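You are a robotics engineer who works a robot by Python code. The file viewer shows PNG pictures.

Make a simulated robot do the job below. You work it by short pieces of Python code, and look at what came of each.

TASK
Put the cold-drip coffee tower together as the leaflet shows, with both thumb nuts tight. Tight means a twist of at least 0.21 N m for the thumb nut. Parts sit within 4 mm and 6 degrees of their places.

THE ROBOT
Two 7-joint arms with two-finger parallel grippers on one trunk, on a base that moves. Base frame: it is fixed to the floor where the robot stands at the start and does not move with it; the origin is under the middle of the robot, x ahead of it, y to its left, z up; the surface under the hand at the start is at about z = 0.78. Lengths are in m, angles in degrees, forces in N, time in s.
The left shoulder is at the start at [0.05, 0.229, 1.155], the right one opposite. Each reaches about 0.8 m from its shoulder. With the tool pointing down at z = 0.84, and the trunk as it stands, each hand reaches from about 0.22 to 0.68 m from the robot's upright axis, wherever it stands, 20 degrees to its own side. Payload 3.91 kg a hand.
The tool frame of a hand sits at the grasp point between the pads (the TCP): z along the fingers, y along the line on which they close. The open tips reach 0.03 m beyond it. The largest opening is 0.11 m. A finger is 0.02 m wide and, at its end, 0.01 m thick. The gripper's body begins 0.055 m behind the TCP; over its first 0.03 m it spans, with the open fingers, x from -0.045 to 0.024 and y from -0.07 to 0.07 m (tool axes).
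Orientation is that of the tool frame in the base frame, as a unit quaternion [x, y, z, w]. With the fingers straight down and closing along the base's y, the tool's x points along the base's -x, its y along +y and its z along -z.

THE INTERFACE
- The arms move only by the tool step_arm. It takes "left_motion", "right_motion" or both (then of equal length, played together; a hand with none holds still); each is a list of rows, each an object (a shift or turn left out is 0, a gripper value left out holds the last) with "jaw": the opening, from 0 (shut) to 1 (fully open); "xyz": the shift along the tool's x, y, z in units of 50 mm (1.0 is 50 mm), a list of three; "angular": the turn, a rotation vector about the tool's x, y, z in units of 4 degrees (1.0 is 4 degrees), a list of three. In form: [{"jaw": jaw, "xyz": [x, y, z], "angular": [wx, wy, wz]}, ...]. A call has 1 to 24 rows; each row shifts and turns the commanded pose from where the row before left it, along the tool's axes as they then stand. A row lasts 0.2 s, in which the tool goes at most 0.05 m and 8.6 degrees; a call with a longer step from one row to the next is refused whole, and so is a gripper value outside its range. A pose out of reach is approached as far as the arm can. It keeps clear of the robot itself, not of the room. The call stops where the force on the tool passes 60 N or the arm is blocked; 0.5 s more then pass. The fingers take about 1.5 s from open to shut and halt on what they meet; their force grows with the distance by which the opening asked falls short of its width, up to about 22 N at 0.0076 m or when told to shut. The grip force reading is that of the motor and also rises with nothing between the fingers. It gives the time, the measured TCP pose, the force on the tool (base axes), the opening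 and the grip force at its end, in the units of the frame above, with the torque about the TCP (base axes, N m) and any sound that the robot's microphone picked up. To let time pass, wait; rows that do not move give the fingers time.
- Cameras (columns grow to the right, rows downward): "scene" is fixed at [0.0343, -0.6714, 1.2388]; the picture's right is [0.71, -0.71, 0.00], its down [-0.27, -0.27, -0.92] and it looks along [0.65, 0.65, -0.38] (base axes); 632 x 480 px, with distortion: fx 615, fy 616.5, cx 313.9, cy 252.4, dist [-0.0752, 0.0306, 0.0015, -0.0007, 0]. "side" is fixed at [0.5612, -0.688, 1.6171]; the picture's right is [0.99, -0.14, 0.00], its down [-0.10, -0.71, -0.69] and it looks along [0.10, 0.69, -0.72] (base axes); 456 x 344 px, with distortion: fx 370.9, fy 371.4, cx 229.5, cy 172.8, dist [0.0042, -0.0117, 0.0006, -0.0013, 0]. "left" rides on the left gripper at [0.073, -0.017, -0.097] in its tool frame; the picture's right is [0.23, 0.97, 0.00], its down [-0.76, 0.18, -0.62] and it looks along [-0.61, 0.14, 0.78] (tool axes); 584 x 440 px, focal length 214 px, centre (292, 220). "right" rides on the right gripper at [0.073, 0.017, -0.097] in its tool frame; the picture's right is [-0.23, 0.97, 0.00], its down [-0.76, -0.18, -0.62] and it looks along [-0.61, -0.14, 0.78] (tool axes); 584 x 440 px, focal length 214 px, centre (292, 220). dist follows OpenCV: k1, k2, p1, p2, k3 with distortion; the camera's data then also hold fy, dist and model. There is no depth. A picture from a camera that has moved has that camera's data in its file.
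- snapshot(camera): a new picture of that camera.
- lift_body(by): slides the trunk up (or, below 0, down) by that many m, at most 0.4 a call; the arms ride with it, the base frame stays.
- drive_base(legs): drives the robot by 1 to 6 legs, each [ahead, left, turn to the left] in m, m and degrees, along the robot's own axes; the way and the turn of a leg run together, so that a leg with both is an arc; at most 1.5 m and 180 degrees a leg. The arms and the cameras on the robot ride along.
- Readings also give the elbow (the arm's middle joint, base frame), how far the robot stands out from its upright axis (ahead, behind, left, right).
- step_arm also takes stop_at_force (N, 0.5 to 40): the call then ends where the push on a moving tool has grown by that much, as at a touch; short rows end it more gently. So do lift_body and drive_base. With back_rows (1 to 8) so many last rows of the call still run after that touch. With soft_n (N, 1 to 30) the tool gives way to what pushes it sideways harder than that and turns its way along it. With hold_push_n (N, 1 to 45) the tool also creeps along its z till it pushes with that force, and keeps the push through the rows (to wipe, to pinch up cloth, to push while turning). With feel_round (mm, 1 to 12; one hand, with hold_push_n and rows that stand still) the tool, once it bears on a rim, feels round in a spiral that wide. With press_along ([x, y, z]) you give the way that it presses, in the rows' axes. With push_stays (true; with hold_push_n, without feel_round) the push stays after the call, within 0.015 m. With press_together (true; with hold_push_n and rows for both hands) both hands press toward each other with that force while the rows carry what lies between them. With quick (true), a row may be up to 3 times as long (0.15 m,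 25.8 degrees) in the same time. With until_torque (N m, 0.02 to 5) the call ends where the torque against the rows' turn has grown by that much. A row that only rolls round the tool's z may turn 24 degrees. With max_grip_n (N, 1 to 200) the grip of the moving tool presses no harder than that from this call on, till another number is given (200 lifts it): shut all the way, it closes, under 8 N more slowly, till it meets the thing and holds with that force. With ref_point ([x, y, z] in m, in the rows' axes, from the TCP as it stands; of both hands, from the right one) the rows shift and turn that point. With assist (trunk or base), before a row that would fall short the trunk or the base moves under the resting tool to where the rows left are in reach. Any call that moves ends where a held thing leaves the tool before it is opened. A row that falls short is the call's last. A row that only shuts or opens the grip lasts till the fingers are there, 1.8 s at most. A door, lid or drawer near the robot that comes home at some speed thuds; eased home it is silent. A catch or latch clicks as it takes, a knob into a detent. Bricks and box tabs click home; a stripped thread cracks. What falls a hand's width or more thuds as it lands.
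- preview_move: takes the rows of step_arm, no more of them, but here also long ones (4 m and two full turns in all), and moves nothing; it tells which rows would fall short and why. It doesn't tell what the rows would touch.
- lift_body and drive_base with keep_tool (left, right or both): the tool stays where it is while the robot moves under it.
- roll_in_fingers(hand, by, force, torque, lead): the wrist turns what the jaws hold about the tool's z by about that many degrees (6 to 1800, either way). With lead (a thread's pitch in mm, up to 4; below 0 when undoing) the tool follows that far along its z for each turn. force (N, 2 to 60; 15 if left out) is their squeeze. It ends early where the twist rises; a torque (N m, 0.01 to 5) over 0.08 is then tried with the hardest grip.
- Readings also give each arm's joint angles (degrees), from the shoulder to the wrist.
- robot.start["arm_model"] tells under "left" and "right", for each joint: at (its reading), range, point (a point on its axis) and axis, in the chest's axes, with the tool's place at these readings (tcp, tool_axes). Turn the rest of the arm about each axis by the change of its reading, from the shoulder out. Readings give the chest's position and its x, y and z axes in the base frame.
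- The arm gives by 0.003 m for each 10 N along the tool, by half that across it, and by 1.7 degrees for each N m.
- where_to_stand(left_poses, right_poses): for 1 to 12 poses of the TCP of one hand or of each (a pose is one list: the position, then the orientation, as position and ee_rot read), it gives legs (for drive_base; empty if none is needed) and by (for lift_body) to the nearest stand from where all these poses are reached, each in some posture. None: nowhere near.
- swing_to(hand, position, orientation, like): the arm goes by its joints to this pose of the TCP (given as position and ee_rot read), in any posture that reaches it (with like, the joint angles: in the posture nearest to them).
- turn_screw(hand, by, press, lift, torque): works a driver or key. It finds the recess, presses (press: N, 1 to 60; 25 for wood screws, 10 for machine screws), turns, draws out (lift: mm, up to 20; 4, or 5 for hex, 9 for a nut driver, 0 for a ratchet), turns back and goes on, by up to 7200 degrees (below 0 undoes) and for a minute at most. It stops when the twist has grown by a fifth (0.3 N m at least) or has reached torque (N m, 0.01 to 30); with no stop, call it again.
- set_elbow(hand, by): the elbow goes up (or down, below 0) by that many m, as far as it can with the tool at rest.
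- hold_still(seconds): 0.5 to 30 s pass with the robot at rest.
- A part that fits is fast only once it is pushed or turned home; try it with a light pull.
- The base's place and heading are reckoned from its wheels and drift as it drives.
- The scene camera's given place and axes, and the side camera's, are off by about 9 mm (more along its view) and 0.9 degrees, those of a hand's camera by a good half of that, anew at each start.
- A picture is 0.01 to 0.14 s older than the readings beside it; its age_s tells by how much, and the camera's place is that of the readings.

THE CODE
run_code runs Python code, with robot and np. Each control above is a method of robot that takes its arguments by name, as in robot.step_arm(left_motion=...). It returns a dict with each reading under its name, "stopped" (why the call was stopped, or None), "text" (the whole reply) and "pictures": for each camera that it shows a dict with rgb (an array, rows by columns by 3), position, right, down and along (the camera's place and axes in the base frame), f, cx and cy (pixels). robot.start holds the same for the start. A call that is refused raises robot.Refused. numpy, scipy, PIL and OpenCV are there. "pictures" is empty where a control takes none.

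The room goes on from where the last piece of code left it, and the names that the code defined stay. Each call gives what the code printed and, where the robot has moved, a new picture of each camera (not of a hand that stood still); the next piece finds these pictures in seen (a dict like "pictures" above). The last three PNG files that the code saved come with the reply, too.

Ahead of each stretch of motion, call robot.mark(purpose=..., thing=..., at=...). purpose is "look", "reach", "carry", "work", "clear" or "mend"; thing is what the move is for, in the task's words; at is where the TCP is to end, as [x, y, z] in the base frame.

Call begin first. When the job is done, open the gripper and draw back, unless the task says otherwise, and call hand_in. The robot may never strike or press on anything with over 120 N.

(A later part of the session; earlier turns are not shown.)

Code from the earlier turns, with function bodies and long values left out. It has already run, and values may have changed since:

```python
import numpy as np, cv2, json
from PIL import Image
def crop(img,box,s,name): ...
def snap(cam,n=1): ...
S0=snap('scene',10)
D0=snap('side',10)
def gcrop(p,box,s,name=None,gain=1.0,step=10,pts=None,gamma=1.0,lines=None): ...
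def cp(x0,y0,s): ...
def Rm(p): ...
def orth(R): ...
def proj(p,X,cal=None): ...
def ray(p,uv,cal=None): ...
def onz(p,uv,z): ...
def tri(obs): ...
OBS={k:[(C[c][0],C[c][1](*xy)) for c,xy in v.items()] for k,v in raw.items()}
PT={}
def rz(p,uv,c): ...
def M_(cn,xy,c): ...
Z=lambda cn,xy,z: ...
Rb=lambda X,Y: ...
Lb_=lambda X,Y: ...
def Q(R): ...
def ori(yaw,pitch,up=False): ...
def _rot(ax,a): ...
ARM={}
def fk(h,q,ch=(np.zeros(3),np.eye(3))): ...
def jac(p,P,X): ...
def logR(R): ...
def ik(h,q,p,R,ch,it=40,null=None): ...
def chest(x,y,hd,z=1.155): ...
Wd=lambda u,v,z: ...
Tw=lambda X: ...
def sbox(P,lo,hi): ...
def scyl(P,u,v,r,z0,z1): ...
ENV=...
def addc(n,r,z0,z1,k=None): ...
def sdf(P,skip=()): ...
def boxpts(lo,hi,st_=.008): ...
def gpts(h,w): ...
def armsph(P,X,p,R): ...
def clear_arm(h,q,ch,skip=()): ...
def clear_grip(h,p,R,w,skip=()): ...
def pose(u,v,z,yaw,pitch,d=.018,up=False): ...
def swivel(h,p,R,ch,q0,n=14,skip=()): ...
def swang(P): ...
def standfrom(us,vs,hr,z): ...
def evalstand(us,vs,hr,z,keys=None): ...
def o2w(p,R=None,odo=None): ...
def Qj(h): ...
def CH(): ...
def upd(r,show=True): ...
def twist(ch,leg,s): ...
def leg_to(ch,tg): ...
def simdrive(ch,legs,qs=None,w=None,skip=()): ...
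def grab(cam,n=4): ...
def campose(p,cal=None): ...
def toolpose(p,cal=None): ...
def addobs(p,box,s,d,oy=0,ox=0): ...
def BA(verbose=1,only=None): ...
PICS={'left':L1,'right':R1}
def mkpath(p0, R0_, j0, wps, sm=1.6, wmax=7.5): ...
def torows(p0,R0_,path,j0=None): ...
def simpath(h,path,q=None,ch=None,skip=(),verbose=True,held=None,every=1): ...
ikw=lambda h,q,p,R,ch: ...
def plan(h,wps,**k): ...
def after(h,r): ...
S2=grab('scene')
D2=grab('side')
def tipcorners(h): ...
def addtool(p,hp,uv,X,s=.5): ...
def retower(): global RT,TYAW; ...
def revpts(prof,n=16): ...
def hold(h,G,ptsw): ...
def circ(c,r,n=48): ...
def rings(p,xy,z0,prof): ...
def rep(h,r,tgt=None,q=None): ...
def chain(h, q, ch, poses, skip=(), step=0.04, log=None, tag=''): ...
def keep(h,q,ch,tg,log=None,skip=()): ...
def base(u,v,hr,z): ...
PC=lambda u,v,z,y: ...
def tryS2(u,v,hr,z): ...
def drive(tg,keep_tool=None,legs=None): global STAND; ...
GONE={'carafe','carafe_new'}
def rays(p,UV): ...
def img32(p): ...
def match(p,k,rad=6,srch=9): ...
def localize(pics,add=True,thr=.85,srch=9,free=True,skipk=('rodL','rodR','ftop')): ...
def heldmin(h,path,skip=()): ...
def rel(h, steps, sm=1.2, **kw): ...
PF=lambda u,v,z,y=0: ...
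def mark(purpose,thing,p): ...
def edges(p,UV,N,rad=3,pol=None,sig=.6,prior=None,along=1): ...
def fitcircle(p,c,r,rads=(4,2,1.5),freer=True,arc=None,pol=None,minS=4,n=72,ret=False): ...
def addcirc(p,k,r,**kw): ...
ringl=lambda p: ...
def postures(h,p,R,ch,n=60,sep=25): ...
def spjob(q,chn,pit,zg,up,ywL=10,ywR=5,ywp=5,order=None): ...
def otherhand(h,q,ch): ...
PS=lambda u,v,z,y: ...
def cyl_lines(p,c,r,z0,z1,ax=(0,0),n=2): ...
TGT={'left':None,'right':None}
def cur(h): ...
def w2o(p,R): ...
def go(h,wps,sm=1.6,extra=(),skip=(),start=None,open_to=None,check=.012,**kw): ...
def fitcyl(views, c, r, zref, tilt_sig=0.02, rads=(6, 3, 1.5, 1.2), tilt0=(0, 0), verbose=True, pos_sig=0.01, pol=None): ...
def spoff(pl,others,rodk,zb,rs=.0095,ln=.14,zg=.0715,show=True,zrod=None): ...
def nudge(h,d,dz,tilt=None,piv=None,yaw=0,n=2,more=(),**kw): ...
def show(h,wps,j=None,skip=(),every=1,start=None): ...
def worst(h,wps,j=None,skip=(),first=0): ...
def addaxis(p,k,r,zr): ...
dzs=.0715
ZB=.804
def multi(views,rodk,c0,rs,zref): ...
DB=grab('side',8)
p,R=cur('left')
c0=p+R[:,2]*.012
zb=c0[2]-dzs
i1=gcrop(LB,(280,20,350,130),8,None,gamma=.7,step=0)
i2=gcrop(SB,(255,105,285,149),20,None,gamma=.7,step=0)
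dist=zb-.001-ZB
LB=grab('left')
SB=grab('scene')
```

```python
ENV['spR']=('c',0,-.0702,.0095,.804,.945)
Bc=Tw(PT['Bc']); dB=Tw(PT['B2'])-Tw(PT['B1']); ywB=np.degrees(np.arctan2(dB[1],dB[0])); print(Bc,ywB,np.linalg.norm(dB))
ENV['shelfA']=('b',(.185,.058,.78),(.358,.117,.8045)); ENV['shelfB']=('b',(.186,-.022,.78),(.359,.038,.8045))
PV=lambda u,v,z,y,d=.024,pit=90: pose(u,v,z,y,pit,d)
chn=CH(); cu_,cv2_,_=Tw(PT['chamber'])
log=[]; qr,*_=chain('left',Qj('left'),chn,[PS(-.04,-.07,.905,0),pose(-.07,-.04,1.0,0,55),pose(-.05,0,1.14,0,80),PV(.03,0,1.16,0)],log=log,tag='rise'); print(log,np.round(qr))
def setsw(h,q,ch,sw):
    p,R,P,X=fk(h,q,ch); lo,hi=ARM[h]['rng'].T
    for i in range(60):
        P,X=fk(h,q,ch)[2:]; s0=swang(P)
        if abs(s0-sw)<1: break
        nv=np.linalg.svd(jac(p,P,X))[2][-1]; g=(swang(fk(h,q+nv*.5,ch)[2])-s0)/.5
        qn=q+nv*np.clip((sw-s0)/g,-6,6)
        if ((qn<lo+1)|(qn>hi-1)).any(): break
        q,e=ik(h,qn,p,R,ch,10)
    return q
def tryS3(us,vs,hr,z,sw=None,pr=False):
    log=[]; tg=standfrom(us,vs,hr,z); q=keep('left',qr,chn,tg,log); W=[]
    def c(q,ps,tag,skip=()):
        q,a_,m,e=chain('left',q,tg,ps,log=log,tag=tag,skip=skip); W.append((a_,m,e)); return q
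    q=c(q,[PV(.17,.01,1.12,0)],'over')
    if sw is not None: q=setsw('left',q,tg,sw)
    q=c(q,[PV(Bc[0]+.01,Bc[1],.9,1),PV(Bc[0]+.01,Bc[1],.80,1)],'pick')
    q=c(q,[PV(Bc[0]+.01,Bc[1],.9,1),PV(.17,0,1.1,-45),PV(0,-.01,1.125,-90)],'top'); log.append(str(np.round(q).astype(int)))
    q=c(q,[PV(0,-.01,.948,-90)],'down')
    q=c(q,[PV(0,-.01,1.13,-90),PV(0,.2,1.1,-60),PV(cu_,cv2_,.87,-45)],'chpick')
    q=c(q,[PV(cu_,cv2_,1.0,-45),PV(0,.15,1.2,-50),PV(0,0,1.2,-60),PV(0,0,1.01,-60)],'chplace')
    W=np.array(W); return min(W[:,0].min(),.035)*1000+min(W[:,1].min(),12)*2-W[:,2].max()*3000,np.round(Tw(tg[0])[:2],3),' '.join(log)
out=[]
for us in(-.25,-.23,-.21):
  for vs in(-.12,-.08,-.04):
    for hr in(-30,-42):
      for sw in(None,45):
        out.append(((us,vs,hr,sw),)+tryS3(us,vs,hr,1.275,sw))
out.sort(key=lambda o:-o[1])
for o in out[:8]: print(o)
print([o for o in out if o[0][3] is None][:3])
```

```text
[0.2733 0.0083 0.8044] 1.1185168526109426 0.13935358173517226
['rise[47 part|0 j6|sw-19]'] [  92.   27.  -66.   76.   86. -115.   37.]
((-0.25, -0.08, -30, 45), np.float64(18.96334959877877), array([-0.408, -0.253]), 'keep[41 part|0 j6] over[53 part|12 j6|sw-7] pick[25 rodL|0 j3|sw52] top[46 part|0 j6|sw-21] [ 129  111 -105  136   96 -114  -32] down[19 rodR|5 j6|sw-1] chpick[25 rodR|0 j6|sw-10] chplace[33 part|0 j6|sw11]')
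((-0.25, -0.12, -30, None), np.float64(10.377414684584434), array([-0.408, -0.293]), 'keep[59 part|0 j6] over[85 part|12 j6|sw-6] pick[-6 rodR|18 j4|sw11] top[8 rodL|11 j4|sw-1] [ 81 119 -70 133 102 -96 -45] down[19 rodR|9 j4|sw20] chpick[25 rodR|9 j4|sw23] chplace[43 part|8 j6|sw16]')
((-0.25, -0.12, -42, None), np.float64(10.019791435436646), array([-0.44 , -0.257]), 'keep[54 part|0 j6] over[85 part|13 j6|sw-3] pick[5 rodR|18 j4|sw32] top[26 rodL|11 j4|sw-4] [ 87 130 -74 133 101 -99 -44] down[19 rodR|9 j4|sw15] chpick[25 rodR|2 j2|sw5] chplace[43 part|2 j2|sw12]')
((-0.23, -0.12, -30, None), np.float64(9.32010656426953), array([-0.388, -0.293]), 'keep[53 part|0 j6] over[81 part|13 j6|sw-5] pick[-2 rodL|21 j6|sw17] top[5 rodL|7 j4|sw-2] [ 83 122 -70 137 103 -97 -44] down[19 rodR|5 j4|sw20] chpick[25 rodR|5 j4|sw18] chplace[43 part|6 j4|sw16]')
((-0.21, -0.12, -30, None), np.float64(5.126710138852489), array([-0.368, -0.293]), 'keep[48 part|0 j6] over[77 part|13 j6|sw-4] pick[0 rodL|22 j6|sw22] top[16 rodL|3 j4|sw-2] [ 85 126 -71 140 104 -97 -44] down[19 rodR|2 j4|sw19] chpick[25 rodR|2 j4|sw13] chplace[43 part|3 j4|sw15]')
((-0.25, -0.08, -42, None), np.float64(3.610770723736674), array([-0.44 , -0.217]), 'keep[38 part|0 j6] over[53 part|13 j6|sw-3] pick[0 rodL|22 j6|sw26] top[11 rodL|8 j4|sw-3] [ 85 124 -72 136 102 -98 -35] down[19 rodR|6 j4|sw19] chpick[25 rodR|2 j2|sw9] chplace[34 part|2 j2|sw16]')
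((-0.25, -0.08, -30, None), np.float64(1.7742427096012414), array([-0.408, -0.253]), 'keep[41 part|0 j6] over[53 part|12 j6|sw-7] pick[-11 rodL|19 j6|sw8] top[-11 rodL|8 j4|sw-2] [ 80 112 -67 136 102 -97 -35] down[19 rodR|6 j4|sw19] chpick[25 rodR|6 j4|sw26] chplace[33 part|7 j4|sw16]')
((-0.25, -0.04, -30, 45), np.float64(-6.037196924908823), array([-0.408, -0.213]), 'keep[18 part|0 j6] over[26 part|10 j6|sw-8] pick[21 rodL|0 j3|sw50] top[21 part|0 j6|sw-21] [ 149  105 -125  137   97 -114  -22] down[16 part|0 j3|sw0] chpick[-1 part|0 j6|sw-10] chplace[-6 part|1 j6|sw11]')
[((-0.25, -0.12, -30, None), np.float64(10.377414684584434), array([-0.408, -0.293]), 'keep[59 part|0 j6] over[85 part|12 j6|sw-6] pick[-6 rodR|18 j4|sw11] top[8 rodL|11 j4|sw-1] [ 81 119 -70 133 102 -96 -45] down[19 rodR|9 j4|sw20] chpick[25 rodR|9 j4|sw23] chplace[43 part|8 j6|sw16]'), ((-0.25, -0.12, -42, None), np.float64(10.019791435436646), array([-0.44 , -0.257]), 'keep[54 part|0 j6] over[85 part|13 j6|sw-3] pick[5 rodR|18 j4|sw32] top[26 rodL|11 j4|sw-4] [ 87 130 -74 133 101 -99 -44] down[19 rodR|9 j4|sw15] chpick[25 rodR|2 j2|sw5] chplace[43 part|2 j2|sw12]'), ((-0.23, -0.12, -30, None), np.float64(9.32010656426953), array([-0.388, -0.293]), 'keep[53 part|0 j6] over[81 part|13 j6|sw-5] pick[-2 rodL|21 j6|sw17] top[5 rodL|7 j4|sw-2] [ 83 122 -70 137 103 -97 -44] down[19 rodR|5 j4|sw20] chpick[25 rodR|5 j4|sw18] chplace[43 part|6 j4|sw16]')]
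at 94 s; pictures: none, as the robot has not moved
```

```python
Ac=Tw(PT['Ac']); dA=Tw(PT['A2'])-Tw(PT['A1']); ywA=np.degrees(np.arctan2(dA[1],dA[0])); print(Ac,ywA,np.linalg.norm(dA))
def moved(ps,c0,c1): Rr=c1[1]@c0[1].T; return c1[0]+Rr@(ps[0]-c0[0]),Rr@ps[1]
def ride(q,c0,c1,log,held=None,w=.07):
    leg=leg_to(c0,c1); W={}
    for s in np.linspace(0,1,13):
        c=twist(c0,leg,s); p,R,P,X=fk('left',q,c); it={'arm':clear_arm('left',q,c),'hand':min(clear_grip('left',p,R,w))}
        if held is not None:
            D=sdf(held@R.T+p); k=min(D,key=lambda k:D[k].min()); it['held']=(D[k].min(),k)
        pr,Rr,Pr,Xr=fk('right',Qj('right'),c); it['cam']=(min(np.linalg.norm(S[:3]-campose(S0)[0])-S[3] for S in armsph(Pr,Xr,pr,Rr)),''); it['r']=clear_arm('right',Qj('right'),c)
        for k,v in it.items():
            if k not in W or v[0]<W[k][0]: W[k]=(int(v[0]*1000),v[1][:5]) if False else v
    log.append('ride'+str({k:(int(v[0]*1000),v[1][:5]) for k,v in W.items()}))
def tryF(F,Wk,zh=1.06):
    log=[]; ov=PV(Ac[0]-.03,Ac[1]+.02,zh,ywA+5); pre=moved(ov,F,chn); log.append('pre'+str(np.round(Tw(pre[0]),3)))
    q,*_=chain('left',Qj('left'),chn,[PS(-.04,-.07,.905,0),pose(-.08,-.03,.96,0,45),pose(-.07,.13,1.03,10,68),pre],log=log,tag='rise'); ride(q,chn,F,log)
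    q,*_=chain('left',q,F,[PV(Ac[0]+.01,Ac[1],.88,ywA),PV(Ac[0]+.01,Ac[1],.80,ywA)],log=log,tag='pick'); log.append(str(np.round(q).astype(int)))
    q,*_=chain('left',q,F,[PV(Ac[0]+.01,Ac[1],.88,ywA),PV(Ac[0]-.03,Ac[1]+.02,zh,ywA-20)],log=log,tag='lift'); ride(q,F,Wk,log); log.append(str(np.round(Tw(fk('left',q,Wk)[0]),3)))
    q,*_=chain('left',q,Wk,[PV(.07,.1,1.13,-50),PV(0,-.01,1.125,-90)],log=log,tag='top'); log.append(str(np.round(q).astype(int)))
    q,*_=chain('left',q,Wk,[PV(0,-.01,.948,-90)],log=log,tag='down')
    q,*_=chain('left',q,Wk,[PV(0,-.01,1.13,-90),PV(0,.2,1.1,-60),PV(cu_,cv2_,.87,-45)],log=log,tag='chpick')
    q,*_=chain('left',q,Wk,[PV(cu_,cv2_,1.0,-45),PV(0,.15,1.2,-50),PV(0,0,1.2,-60),PV(0,0,1.01,-60)],log=log,tag='chplace')
    print(' '.join(log))
z=chn[0][2]
for Fp in[(-.39,-.08,-30),(-.39,-.11,-30),(-.40,-.1,-38)]:
    for Wp in[(-.45,-.27,0),(-.45,-.28,4)]:
        print(Fp,Wp); tryF(base(*Fp,z),base(*Wp,z))
```

```text
[0.2715 0.0885 0.8042] 0.991779116474515 0.13973076312878516
(-0.39, -0.08, -30) (-0.45, -0.27, 0)
pre[-0.105  0.293  1.084] rise[-28 part|6 j4|sw-16] ride{'arm': (-57, 'parti'), 'hand': (-25, 'parti'), 'cam': (283, ''), 'r': (155, 'self')} pick[-22 part|14 j6|sw-6] [ 50  52 -61  56  73 -73  31] lift[-27 part|9 j6|sw-16] ride{'arm': (-31, 'parti'), 'hand': (54, 'parti'), 'cam': (282, ''), 'r': (155, 'self')} [0.003 0.209 1.084] top[27 part|0 j6|sw-20] [  82   50  -59  102   90 -115  -40] down[19 rodR|4 j6|sw-12] chpick[25 rodR|1 j6|sw3] chplace[27 part|1 j6|sw2]
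(-0.39, -0.08, -30) (-0.45, -0.28, 4)
pre[-0.105  0.293  1.084] rise[-28 part|6 j4|sw-16] ride{'arm': (-57, 'parti'), 'hand': (-25, 'parti'), 'cam': (283, ''), 'r': (155, 'self')} pick[-22 part|14 j6|sw-6] [ 50  52 -61  56  73 -73  31] lift[-27 part|9 j6|sw-16] ride{'arm': (-35, 'parti'), 'hand': (33, 'parti'), 'cam': (283, ''), 'r': (155, 'self')} [-0.032  0.229  1.084] top[40 part|0 j6|sw-20] [  83   45  -61   98   88 -115  -43] down[19 rodR|4 j6|sw-13] chpick[25 rodR|1 j6|sw-1] chplace[40 part|1 j6|sw0]
(-0.39, -0.11, -30) (-0.45, -0.27, 0)
pre[-0.124  0.316  1.084] rise[-51 part|6 j4|sw-15] ride{'arm': (-52, 'parti'), 'hand': (-48, 'parti'), 'cam': (258, ''), 'r': (155, 'self')} pick[-6 part|15 j6|sw-4] [ 49  55 -61  56  75 -72  28] lift[-11 part|10 j6|sw-15] ride{'arm': (-22, 'parti'), 'hand': (28, 'parti'), 'cam': (258, ''), 'r': (155, 'self')} [-0.012  0.235  1.084] top[27 part|0 j6|sw-20] [  82   50  -59  102   90 -115  -40] down[19 rodR|4 j6|sw-12] chpick[25 rodR|1 j6|sw3] chplace[27 part|1 j6|sw2]
(-0.39, -0.11, -30) (-0.45, -0.28, 4)
pre[-0.124  0.316  1.084] rise[-51 part|6 j4|sw-15] ride{'arm': (-52, 'parti'), 'hand': (-48, 'parti'), 'cam': (258, ''), 'r': (155, 'self')} pick[-6 part|15 j6|sw-4] [ 49  55 -61  56  75 -72  28] lift[-11 part|10 j6|sw-15] ride{'arm': (-27, 'parti'), 'hand': (8, 'parti'), 'cam': (258, ''), 'r': (155, 'self')} [-0.049  0.254  1.084] top[33 part|0 j6|sw-20] [  83   45  -61   98   88 -115  -43] down[19 rodR|4 j6|sw-13] chpick[25 rodR|1 j6|sw-1] chplace[40 part|1 j6|sw0]
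(-0.4, -0.1, -38) (-0.45, -0.27, 0)
pre[-0.193  0.358  1.084] rise[-85 part|6 j4|sw-7] ride{'arm': (-87, 'parti'), 'hand': (-82, 'parti'), 'cam': (222, ''), 'r': (155, 'self')} pick[-6 part|21 j6|sw6] [ 43  66 -63  60  83 -67  30] lift[-12 part|16 j6|sw-7] ride{'arm': (-38, 'parti'), 'hand': (-26, 'parti'), 'cam': (220, ''), 'r': (155, 'self')} [-0.073  0.289  1.084] top[2 part|0 j6|sw-20] [  82   50  -59  102   90 -115  -40] down[19 rodR|4 j6|sw-12] chpick[25 rodR|1 j6|sw3] chplace[27 part|1 j6|sw2]
(-0.4, -0.1, -38) (-0.45, -0.28, 4)
pre[-0.193  0.358  1.084] rise[-85 part|6 j4|sw-7] ride{'arm': (-87, 'parti'), 'hand': (-82, 'parti'), 'cam': (222, ''), 'r': (155, 'self')} pick[-6 part|21 j6|sw6] [ 43  66 -63  60  83 -67  30] lift[-12 part|16 j6|sw-7] ride{'arm': (-42, 'parti'), 'hand': (-41, 'parti'), 'cam': (221, ''), 'r': (155, 'self')} [-0.113  0.304  1.084] top[-13 part|0 j6|sw-20] [  83   45  -61   98   88 -115  -43] down[19 rodR|4 j6|sw-13] chpick[25 rodR|1 j6|sw-1] chplace[40 part|1 j6|sw0]
at 94 s; pictures: none, as the robot has not moved
```

```python
gcrop(S2,(0,200,200,480),3.5,'a.png',gamma=.55,step=20); gcrop(D2,(0,120,180,344),4.5,'b.png',gamma=.55,step=20)
gcrop(D0,(0,120,180,344),4.5,'c.png',gamma=.55,step=20)
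c1=base(-.4325,-.2629,-15.2,1.237)
for nm,p,uv in[('s',S2,(52,330)),('s',S2,(58,420)),('s',S2,(100,450)),('s',S2,(120,478)),('d',D2,(137,265)),('d',D2,(110,235)),('d',D2,(137,320))]:
    o,d=ray(p,uv); o=c1[1].T@(o-c1[0]*[1,1,0]); d=c1[1].T@d
    print(nm,uv,[np.round(o+d*(y-o[1])/d[1],3) for y in(-.12,0,.12)])
```

```text
s (52, 330) [array([ 0.071, -0.12 ,  1.022]), array([ 0.058, -0.   ,  0.961]), array([0.046, 0.12 , 0.9  ])]
s (58, 420) [array([ 0.063, -0.12 ,  0.941]), array([0.048, 0.   , 0.858]), array([0.034, 0.12 , 0.776])]
s (100, 450) [array([ 0.091, -0.12 ,  0.903]), array([0.084, 0.   , 0.811]), array([0.077, 0.12 , 0.718])]
s (120, 478) [array([ 0.103, -0.12 ,  0.87 ]), array([0.099, 0.   , 0.768]), array([0.096, 0.12 , 0.666])]
d (137, 265) [array([ 0.398, -0.12 ,  1.133]), array([0.29 , 0.   , 0.878]), array([0.182, 0.12 , 0.623])]
d (110, 235) [array([ 0.371, -0.12 ,  1.2  ]), array([0.248, 0.   , 0.979]), array([0.126, 0.12 , 0.759])]
d (137, 320) [array([ 0.353, -0.12 ,  0.9  ]), array([0.221, 0.   , 0.525]), array([0.09, 0.12, 0.15])]
at 94 s; pictures: a.png, b.png, c.png
```

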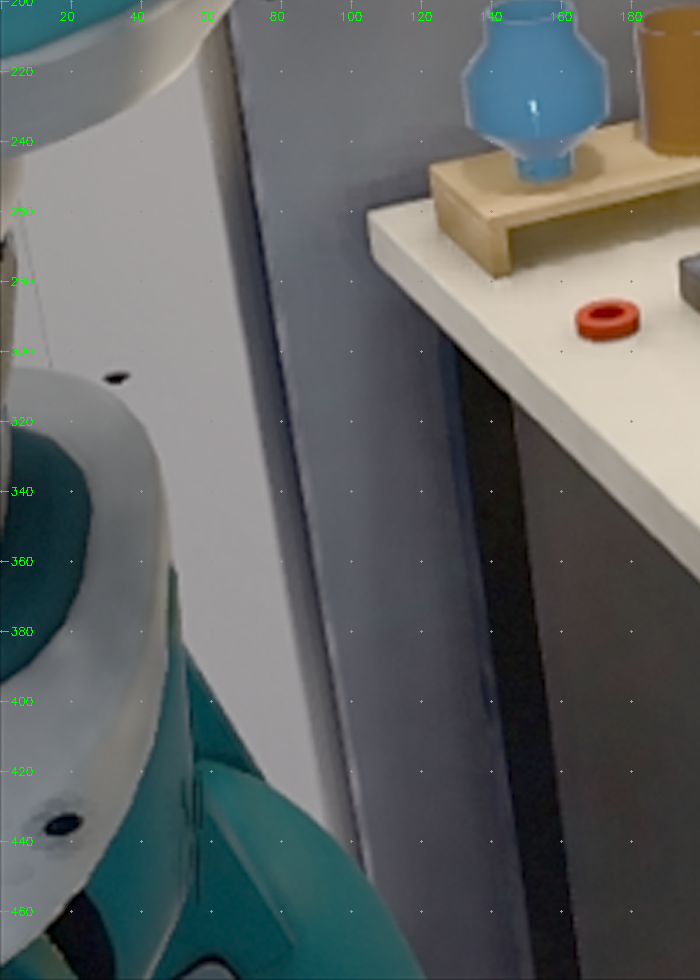

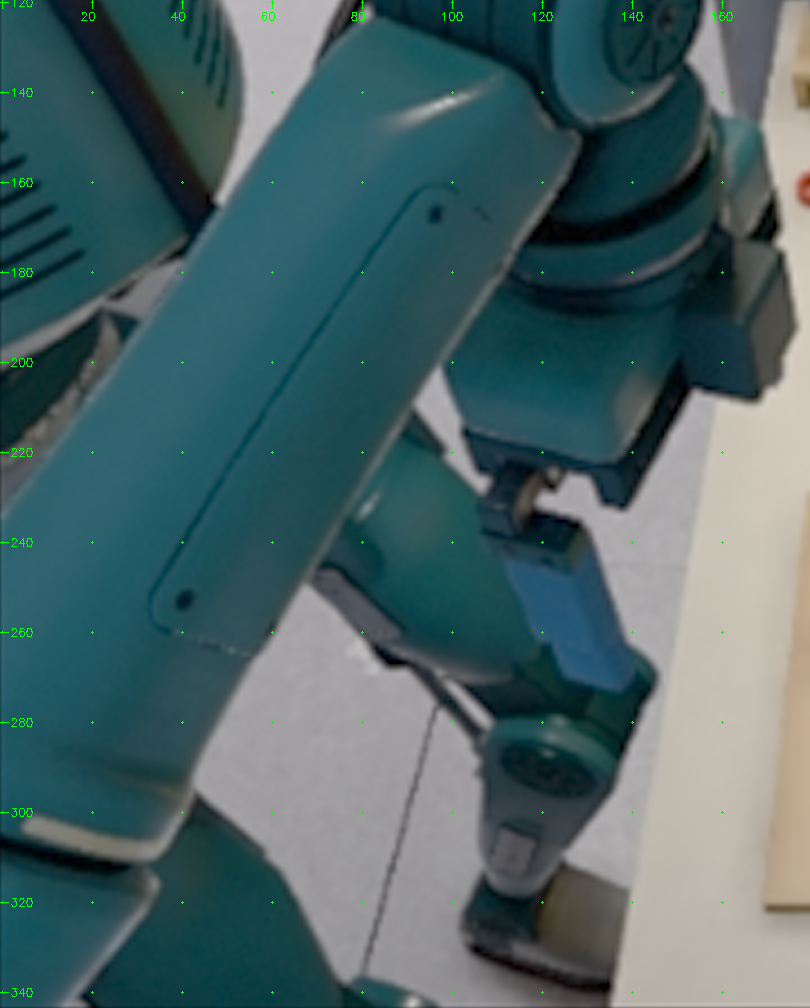

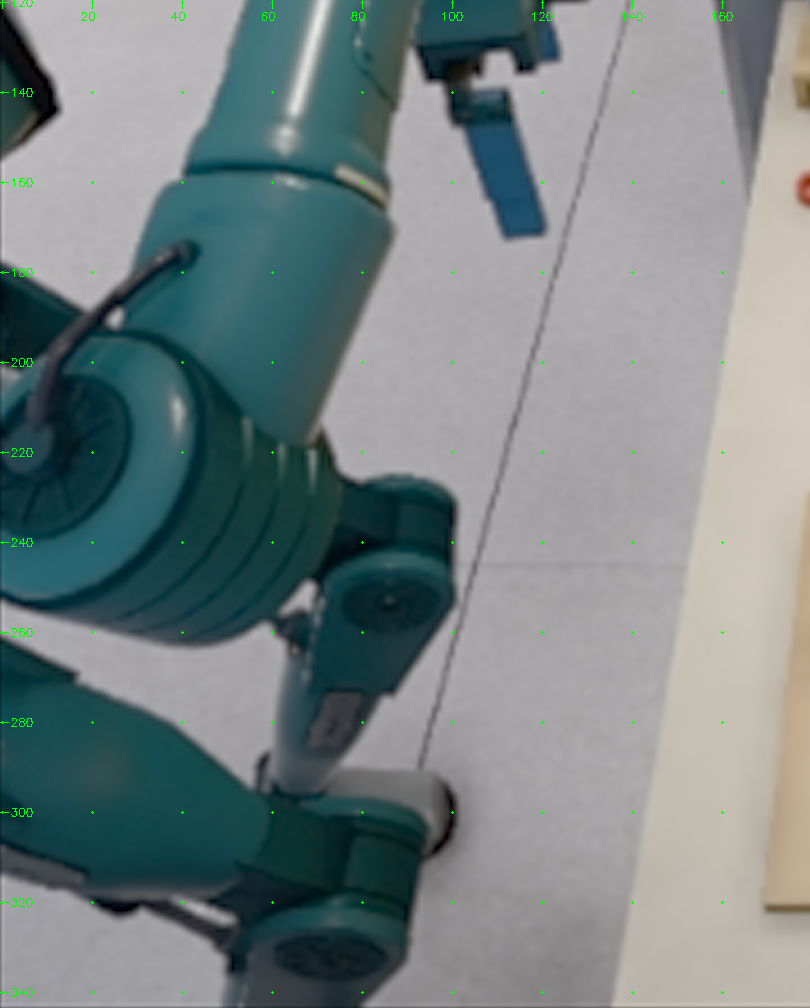

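```python
def tryF(Fp,Wp,sw,zh=1.14,v0=-.06):
    F=standfrom(*Fp,z); Wk=standfrom(*Wp,z); log=[]; W=[]
    def c(q,ch,ps,tag,skip=()):
        q,a_,m,e=chain('left',q,ch,ps,log=log,tag=tag,skip=skip); W.append((a_,m,e)); return q
    ov=PV(.2,v0,zh,-25,pit=85); pre=moved(ov,F,chn); log.append('pre'+str(np.round(Tw(pre[0]),3)))
    q=c(Qj('left'),chn,[PS(-.04,-.07,.905,0),pose(-.075,-.05,.98,0,42),pose(-.06,0,1.12,5,58)],'rise')
    if sw is not None: q=setsw('left',q,chn,sw)
    q=c(q,chn,[pre],'pre'); ride(q,chn,F,log)
    q=c(q,F,[PV(Ac[0]-.01,Ac[1],.98,ywA),PV(Ac[0]+.01,Ac[1],.88,ywA),PV(Ac[0]+.01,Ac[1],.80,ywA)],'pick'); log.append(str(np.round(q).astype(int)))
    q=c(q,F,[PV(Ac[0]+.01,Ac[1],.88,ywA),PV(.215,.06,zh,ywA-45)],'lift'); ride(q,F,Wk,log); log.append(str(np.round(Tw(fk('left',q,Wk)[0]),3)))
    q=c(q,Wk,[PV(0,-.01,1.125,-90)],'top'); log.append(str(np.round(q).astype(int)))
    q=c(q,Wk,[PV(0,-.01,.948,-90)],'down')
    q=c(q,Wk,[PV(0,-.01,1.13,-90),PV(0,.2,1.1,-60),PV(cu_,cv2_,.87,-45)],'chpick')
    q=c(q,Wk,[PV(cu_,cv2_,1.0,-45),PV(0,.15,1.2,-50),PV(0,0,1.2,-60),PV(0,0,1.01,-60)],'chplace')
    print(Fp,Wp,sw,np.round(Tw(F[0])[:2],3),' '.join(log),'\n')
for Fp in[(-.24,.04,-20),(-.24,.01,-20),(-.23,.02,-12)]:
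    for sw in(None,10):
        tryF(Fp,(-.40,-.05,Fp[2]+8),sw)
```

```text
(-0.24, 0.04, -20) (-0.4, -0.05, -12) None [-0.365 -0.158] pre[-0.027  0.111  1.164] rise[44 part|4 j4|sw-24] pre[40 part|1 j6|sw-23] ride{'arm': (23, 'parti'), 'hand': (32, 'rodL'), 'cam': (313, ''), 'r': (155, 'self')} pick[27 part|4 j6|sw-7] [ 54  47 -65  51  73 -73  23] lift[21 part|0 j6|sw-19] ride{'arm': (22, 'parti'), 'hand': (65, 'rodL'), 'cam': (209, ''), 'r': (155, 'self')} [0.048 0.033 1.164] top[72 part|1 j6|sw-16] [  84   65  -63  102   92 -112  -41] down[19 rodR|7 j6|sw-3] chpick[25 rodR|2 j6|sw14] chplace[34 part|1 j6|sw10] 

(-0.24, 0.04, -20) (-0.4, -0.05, -12) 10 [-0.365 -0.158] pre[-0.027  0.111  1.164] rise[44 part|4 j4|sw-24] pre[47 part|21 j4|sw7] ride{'arm': (18, 'parti'), 'hand': (32, 'rodL'), 'cam': (313, ''), 'r': (155, 'self')} pick[27 part|25 j6|sw27] [  76   47 -114   51  105  -58   23] lift[17 part|15 j6|sw1] ride{'arm': (19, 'parti'), 'hand': (65, 'rodL'), 'cam': (209, ''), 'r': (155, 'self')} [0.048 0.033 1.164] top[70 part|15 j6|sw1] [ 117   66 -104  102  103  -98  -43] down[19 rodR|21 j6|sw12] chpick[25 rodR|12 j6|sw25] chplace[34 part|0 j6|sw7] 

(-0.24, 0.01, -20) (-0.4, -0.05, -12) None [-0.365 -0.188] pre[-0.042  0.137  1.164] rise[44 part|4 j4|sw-24] pre[42 part|1 j6|sw-22] ride{'arm': (15, 'parti'), 'hand': (31, 'rodL'), 'cam': (295, ''), 'r': (155, 'self')} pick[19 rodL|4 j6|sw-6] [ 54  49 -65  50  75 -72  19] lift[35 rodL|1 j6|sw-18] ride{'arm': (38, 'parti'), 'hand': (43, 'rodL'), 'cam': (209, ''), 'r': (155, 'self')} [0.044 0.063 1.164] top[68 part|1 j6|sw-15] [  85   65  -64  102   92 -112  -41] down[19 rodR|8 j6|sw-3] chpick[25 rodR|2 j6|sw14] chplace[34 part|1 j6|sw11] 

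(-0.24, 0.01, -20) (-0.4, -0.05, -12) 10 [-0.365 -0.188] pre[-0.042  0.137  1.164] rise[44 part|4 j4|sw-24] pre[54 part|20 j4|sw5] ride{'arm': (11, 'parti'), 'hand': (31, 'rodL'), 'cam': (295, ''), 'r': (155, 'self')} pick[39 rodL|24 j6|sw29] [  76   49 -114   50  107  -58   19] lift[35 part|14 j6|sw0] ride{'arm': (36, 'parti'), 'hand': (43, 'rodL'), 'cam': (209, ''), 'r': (155, 'self')} [0.044 0.063 1.164] top[67 part|14 j6|sw1] [ 118   66 -105  102  103  -98  -43] down[19 rodR|21 j6|sw13] chpick[25 rodR|12 j6|sw25] chplace[34 part|0 j6|sw8] 

(-0.23, 0.02, -12) (-0.4, -0.05, -4) None [-0.327 -0.194] pre[-0.029  0.065  1.164] rise[44 part|4 j4|sw-24] pre[42 part|0 j6|sw-24] ride{'arm': (38, 'parti'), 'hand': (34, 'rodL'), 'cam': (322, ''), 'r': (155, 'self')} pick[27 rodL|2 j6|sw-11] [ 54  43 -64  55  69 -75  22] lift[26 part|2 j6|sw-17] ride{'arm': (26, 'parti'), 'hand': (49, 'rodL'), 'cam': (259, ''), 'r': (155, 'self')} [0.035 0.052 1.164] top[67 part|2 j6|sw-15] [  87   57  -66  102   93 -111  -41] down[19 rodR|8 j6|sw-5] chpick[25 rodR|3 j6|sw8] chplace[34 part|0 j6|sw3] 

(-0.23, 0.02, -12) (-0.4, -0.05, -4) 10 [-0.327 -0.194] pre[-0.029  0.065  1.164] rise[44 part|4 j4|sw-24] pre[48 part|23 j4|sw8] ride{'arm': (31, 'parti'), 'hand': (34, 'rodL'), 'cam': (322, ''), 'r': (155, 'self')} pick[33 part|26 j6|sw25] [  77   43 -114   55  102  -58   23] lift[23 part|16 j6|sw3] ride{'arm': (24, 'parti'), 'hand': (49, 'rodL'), 'cam': (259, ''), 'r': (155, 'self')} [0.035 0.052 1.164] top[66 part|17 j6|sw4] [ 115   59 -103  102  104  -96  -44] down[19 rodR|23 j6|sw13] chpick[25 rodR|16 j6|sw23] chplace[34 part|3 j6|sw9]
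at 94 s; pictures: none, as the robot has not moved
```

```python
F=standfrom(-.24,.015,-18,z); Wk=standfrom(-.40,-.05,-10,z)
pre=moved(pose(.2,-.07,1.14,-25,70,.024),F,chn); print(Tw(pre[0]))
p0,R0_=cur('left')
wps=[(p0-R0_[:,2]*.036,R0_,None,.02),(*pose(-.04,-.06,1.0,0,45),.05,.045),(*pose(-.035,-.02,1.135,3,60),.07,.045),(*pre,.07,.045)]
W=worst('left',wps,j=.033,first=2)
if W['arm']>.015 and W['body']>.012 and W['fing']>.008 and W['joint']>3:
    mark('reach','lower shelf',PV(Ac[0]+.01,Ac[1],.80,ywA)[0]); r=go('left',wps,open_to=.033)
    q=Qj('left'); chn=CH(); q2=setsw('left',q,chn,14); dzE=fk('left',q2,chn)[2][3][2]-fk('left',q,chn)[2][3][2]; print(dzE,q2,[clear_arm('left',setsw('left',q,chn,s),chn) for s in(-15,-5,5,14)])
    r=robot.set_elbow(hand='left',by=round(float(dzE),3)); upd(r,False); TGT['left']=None; rep('left',r)
    log=[]; F=standfrom(-.24,.015,-18,CH()[0][2]); ride(Qj('left'),CH(),F,log); print(log)
```

```text
[-0.0356  0.1091  1.1626]
13 rows {'arm': (0.043, 'partition', 10), 'body': (0.025, 'funnel', 1), 'joint': (8.556, 'j6', 13), 'ik': (-0.0, '', 13), 'other': (0.106, '', 7), 'fing': (0.01, 'spR', 3)} end q [  71   54  -44  107   74 -106   36]
stopped: None | t 97.0 | at [-0.0346  0.1114  1.1613] miss [ 1.   2.4 -1.3] deg [-0.2   0.44 -0.12]
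 q [  75.7   56.2  -50.8  106.8   77.2 -102.8   36.3] sim [  71.   54.  -44.  107.   74. -106.   36.] sw -24 clear 0.047 partition chest z 1.2314
 F [-0.8  0.6  0.6] T [ 0.    0.03 -0.02] w 0.0701 gf 0.1 {}
0.14423083382858026 [ 131.7801   58.0942 -122.6479  106.8029   99.5492  -72.2736   37.1536] [(np.float64(0.04941218203303861), 'partition'), (np.float64(0.05696218146873255), 'partition'), (np.float64(0.06510549772045202), 'partition'), (np.float64(0.07373139650400444), 'partition')]
stopped: None | t 99.1 | at [-0.0352  0.1111  1.161 ]
 q [ 132.    58.  -122.7  106.9   99.5  -72.2   37.3] sim None sw 14 clear 0.075 partition chest z 1.2312
 F [ 0.2 -1.  -0.3] T [ 0.01 -0.01  0.03] w 0.0701 gf 0.0 {}
["ride{'arm': (1, 'parti'), 'hand': (30, 'rodL'), 'cam': (317, ''), 'r': (155, 'self')}"]
at 99 s; pictures: scene, left, side
```

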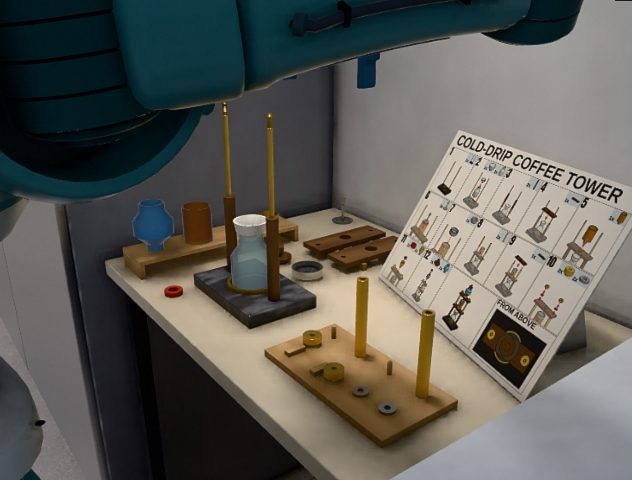

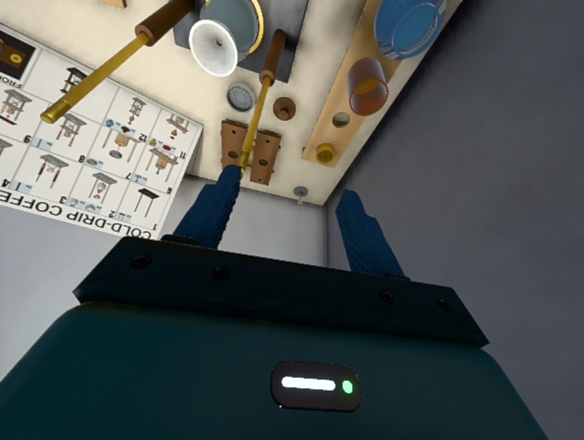

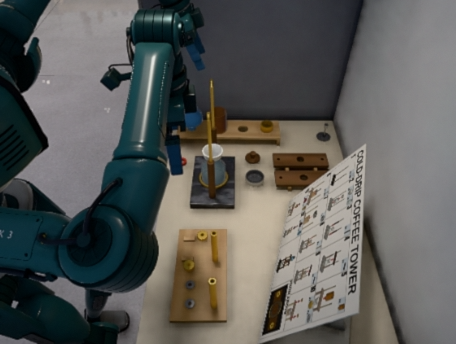

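```python
chn=CH(); z=chn[0][2]; q=Qj('left')
def prof(c0,legs,q=None,held=None):
    q=Qj('left') if q is None else q; out=[];oh=[]
    for leg in legs:
        for s in np.linspace(0,1,7)[1:]:
            c=twist(c0,leg,s); p,R,P,X=fk('left',q,c); out.append(int(clear_arm('left',q,c)[0]*1000)); d=min(clear_grip('left',p,R,.07))[0]
            if held is not None: d=min(d,min(v.min() for v in sdf(held@R.T+p).values()))
            oh.append(int(d*1000))
        c0=c
    print(legs,'arm',out,'hand',oh,'elbow',np.round(Tw(P[3]),3),'tcp',np.round(Tw(p),3))
for Fp in[(-.24,.015,-18),(-.24,0,-22),(-.24,.015,-25)]:
    F=standfrom(*Fp,z); print(Fp,Tw(F[0])); L=leg_to(chn,F); prof(chn,[L])
    l1=[0.0,0.0,L[2]]; prof(chn,[l1,leg_to(twist(chn,l1,1),F)])
```

```text
(-0.24, 0.015, -18) [-0.3583 -0.1873  1.2312]
[[0.1001, 0.0802, -28.59]] arm [28, 1, 5, 14, 28, 46] hand [32, 65, 98, 120, 138, 147] elbow [-0.029  0.213  1.343] tcp [ 0.194 -0.066  1.162]
[[0.0, 0.0, -28.59], [0.0764, 0.1014, 0.0]] arm [49, 38, 48, 69, 92, 119, 107, 95, 83, 70, 58, 46] hand [40, 35, 46, 58, 88, 111, 119, 120, 124, 129, 137, 147] elbow [-0.029  0.213  1.343] tcp [ 0.194 -0.066  1.162]
(-0.24, 0, -22) [-0.3721 -0.1936  1.2312]
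[[0.0843, 0.0762, -32.59]] arm [28, 8, 17, 31, 51, 77] hand [35, 63, 93, 114, 130, 143] elbow [-0.015  0.183  1.343] tcp [ 0.187 -0.111  1.162]
[[0.0, 0.0, -32.59], [0.0587, 0.0955, 0.0]] arm [47, 39, 56, 82, 111, 143, 132, 121, 110, 99, 88, 77] hand [41, 41, 48, 73, 104, 131, 127, 126, 127, 131, 137, 143] elbow [-0.015  0.183  1.343] tcp [ 0.187 -0.111  1.162]
(-0.24, 0.015, -25) [-0.3821 -0.1714  1.2312]
[[0.0696, 0.0997, -35.59]] arm [25, 4, 12, 27, 48, 74] hand [35, 62, 90, 110, 129, 141] elbow [-0.006  0.186  1.343] tcp [ 0.181 -0.118  1.162]
[[0.0, 0.0, -35.59], [0.0352, 0.1144, 0.0]] arm [45, 40, 63, 92, 125, 163, 148, 133, 119, 104, 89, 74] hand [38, 46, 53, 87, 117, 143, 136, 132, 130, 132, 136, 141] elbow [-0.006  0.186  1.343] tcp [ 0.181 -0.118  1.162]
at 99 s; pictures: none, as the robot has not moved
```

```python
F=standfrom(-.24,.012,-19,z); L=leg_to(chn,F); l1=[0.0,0.0,L[2]]; legs=[l1,leg_to(twist(chn,l1,1),F)]; prof(chn,legs)
GONE|={'rodLb','rodRb'}
r=drive(F,legs=legs); TGT['left']=None
LC=grab('left'); RC=grab('right'); PICS.update(left=LC,right=RC)
M=localize([LC,RC])
live=lambda: np.array([PT[k] for k in OBS if k not in GONE])
i1=gcrop(LC,(60,0,584,260),2.6,None,gamma=.8,step=0,pts=proj(LC,live())); i2=gcrop(RC,(60,0,584,260),2.6,None,gamma=.8,step=0,pts=proj(RC,live())); Image.fromarray(np.vstack([i1,i2])).save('a.png')
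```

```text
[[0.0, 0.0, -29.59], [0.0716, 0.1007, 0.0]] arm [49, 38, 50, 72, 97, 125, 113, 101, 89, 77, 65, 53] hand [40, 36, 46, 62, 94, 117, 120, 120, 124, 129, 136, 145] elbow [-0.025  0.207  1.343] tcp [ 0.193 -0.076  1.162]
legs [[0.0, 0.0, -29.59], [0.0716, 0.1007, 0.0]]
stopped: stopped in leg 2: the robot was blocked (the scanner: something stands in the base's way); the commanded pose is now the measured one base [-0.3726 -0.1941  1.2312] hr -18.8 {'stops so far': 1, 'stopped in leg 2': "the robot was blocked (the scanner: something stands in the base's way); the commanded pose is now the measured one"}
  left [ 0.1817 -0.0815  1.1613] [ 131.8   58.  -122.5  106.9   99.5  -72.3   37.4] clear 0.058 partition w 0.0701
  right [-0.0132 -0.4049  1.1984] [  97.6   26.7  -69.9  101.3  -78.   111.4 -101.8] clear 0.155 self w 0.1099
rejected []
used 21 ['A2', 'B1', 'Bc', 'TBL', 'fdisc', 'B2', 'bs1', 'bs2', 'nut1', 'nut2', 'w1', 'w2', 'tFR', 'tBR', 'tBL', 'bBR', 'A2', 'B1', 'Bc', 'sieve', 'B2'] rms 0.42 shift at tower mm [-0.1 -6.7  0. ] deg -0.55 pic err [array([-0., -0.,  0.]), array([ 0. ,  0. , -0.6])]
at 106 s; pictures: scene, right, left, side, a.png
```

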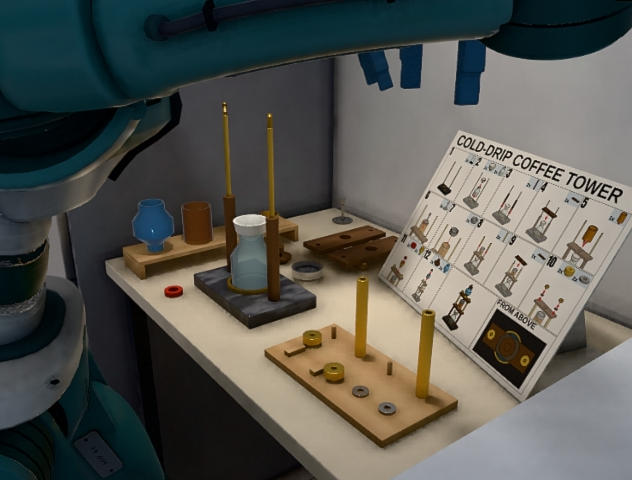

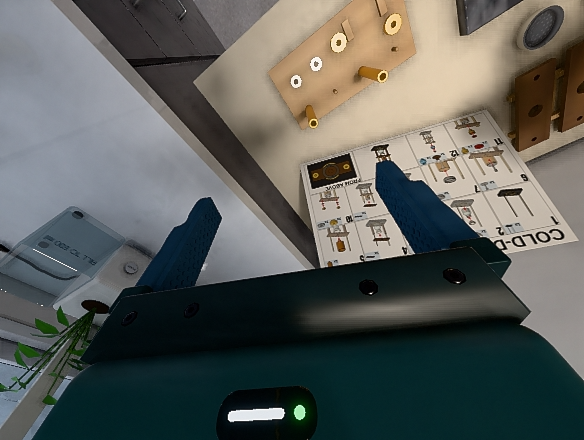

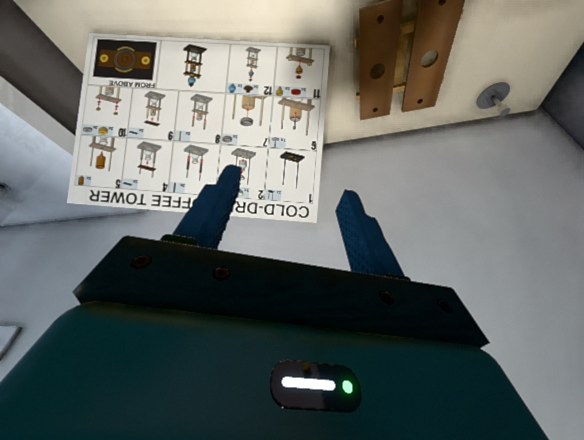

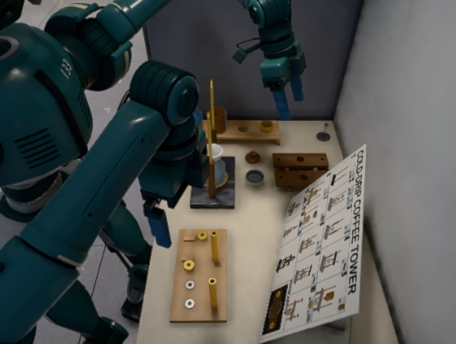

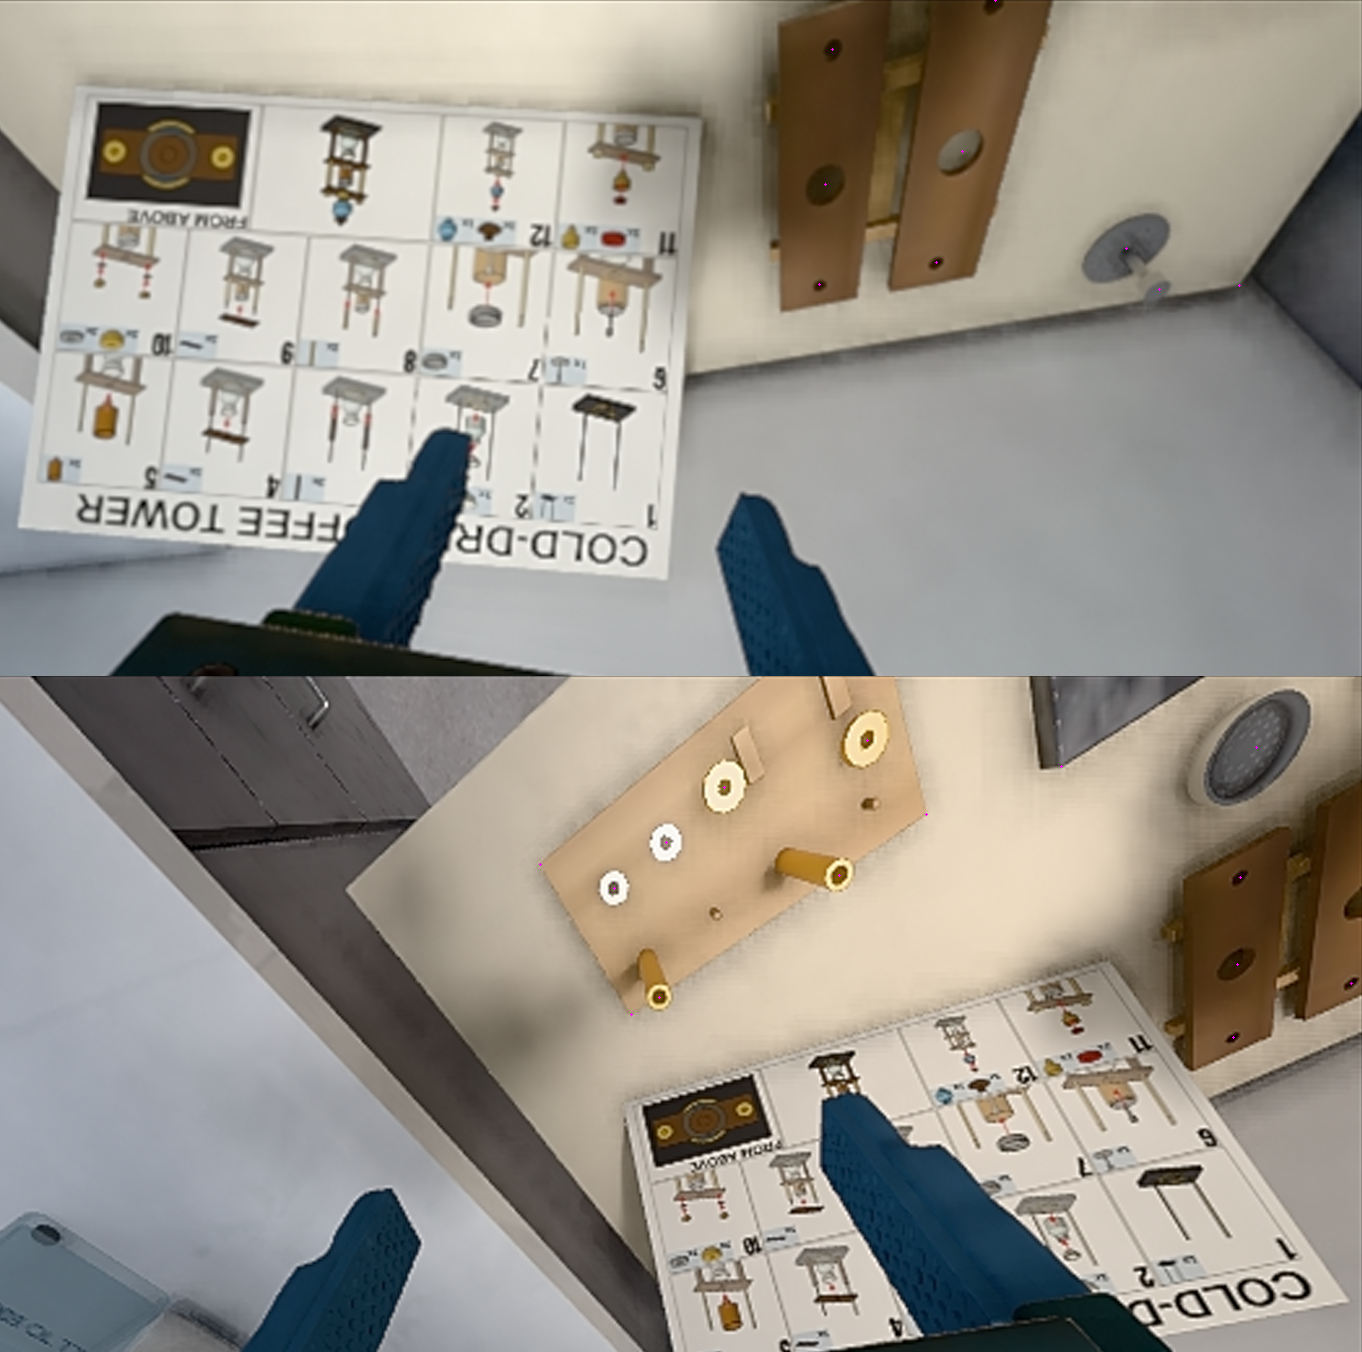

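```python
im=gcrop(LC,(60,25,340,230),5,None,gamma=1.1,step=0); Image.fromarray(im[::-1,::-1].copy()).save('a.png')
chn=CH(); print(Tw(chn[0]+chn[1]@[.05,.229,0]))
GA=PV(Ac[0]+.01,Ac[1]+.0002,.8003,ywA)
wps=[(*PV(Ac[0]-.02,Ac[1]-.02,1.0,ywA-3,pit=86),None,.045),(*PV(Ac[0]+.01,Ac[1],.86,ywA),None,.04),(*GA,None,.02)]
path,q=show('left',wps)
print(robot.preview_move(left_motion=plan('left',wps)[1])['text'])
```

```text
[-0.2513  0.0021  1.2312]
 1 [ 0.185 -0.081  1.153] [ 131   59 -123  106   99  -72   37] sw  14 el [-0.03  0.2   1.34] arm 0.062 partition body 0.136 rodR fing 0.167 rodR   
 2 [ 0.196 -0.054  1.13 ] [ 129   61 -125  103   99  -72   37] sw  14 el [-0.04  0.2   1.33] arm 0.055 partition body 0.131 rodR fing 0.166 leaflet   
 3 [ 0.21  -0.024  1.104] [ 127   62 -127  100   99  -72   36] sw  14 el [-0.04  0.21  1.32] arm 0.050 partition body 0.132 rodR fing 0.151 leaflet   
 4 [0.223 0.006 1.078] [ 124   63 -129   95   99  -72   34] sw  16 el [-0.03  0.21  1.31] arm 0.047 partition body 0.132 rodL fing 0.134 leaflet   
 5 [0.236 0.036 1.052] [ 121   63 -131   88  101  -71   33] sw  18 el [-0.03  0.21  1.3 ] arm 0.048 partition body 0.132 rodL fing 0.125 leaflet   
 6 [0.248 0.062 1.025] [ 116   62 -131   81  103  -70   30] sw  21 el [-0.02  0.2   1.29] arm 0.053 partition body 0.132 wall fing 0.125 leaflet   
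 7 [0.257 0.073 0.991] [ 111   60 -132   76  105  -67   28] sw  25 el [-0.01  0.19  1.28] arm 0.062 partition body 0.122 wall fing 0.120 leaflet   
 8 [0.265 0.078 0.955] [ 104   57 -131   70  108  -64   25] sw  28 el [0.   0.18 1.26] arm 0.073 partition body 0.113 wall fing 0.115 leaflet   
 9 [0.273 0.083 0.919] [  97   54 -130   63  111  -61   22] sw  32 el [0.01 0.16 1.24] arm 0.088 partition body 0.104 wall fing 0.085 shelfA   
10 [0.28  0.088 0.887] [  91   50 -129   55  115  -59   18] sw  35 el [0.02 0.15 1.22] arm 0.074 rodL body 0.097 wall fing 0.053 shelfB   
11 [0.281 0.089 0.865] [  87   48 -128   51  117  -58   16] sw  37 el [0.03 0.14 1.21] arm 0.058 rodL body 0.095 wall fing 0.031 shelfA   
12 [0.281 0.089 0.847] [  83   47 -127   48  118  -57   15] sw  38 el [0.03 0.13 1.19] arm 0.045 rodL body 0.095 wall fing 0.013 shelfA   
13 [0.281 0.089 0.83 ] [  80   45 -127   45  119  -56   13] sw  39 el [0.03 0.12 1.18] arm 0.031 rodL body 0.081 shelfA fing 0.004 shelfA   
14 [0.281 0.089 0.824] [  79   45 -126   43  120  -55   12] sw  39 el [0.03 0.12 1.18] arm 0.026 rodL body 0.075 shelfA fing 0.004 shelfA   
every row is in reach
at 106 s; pictures: scene, side, a.png
```

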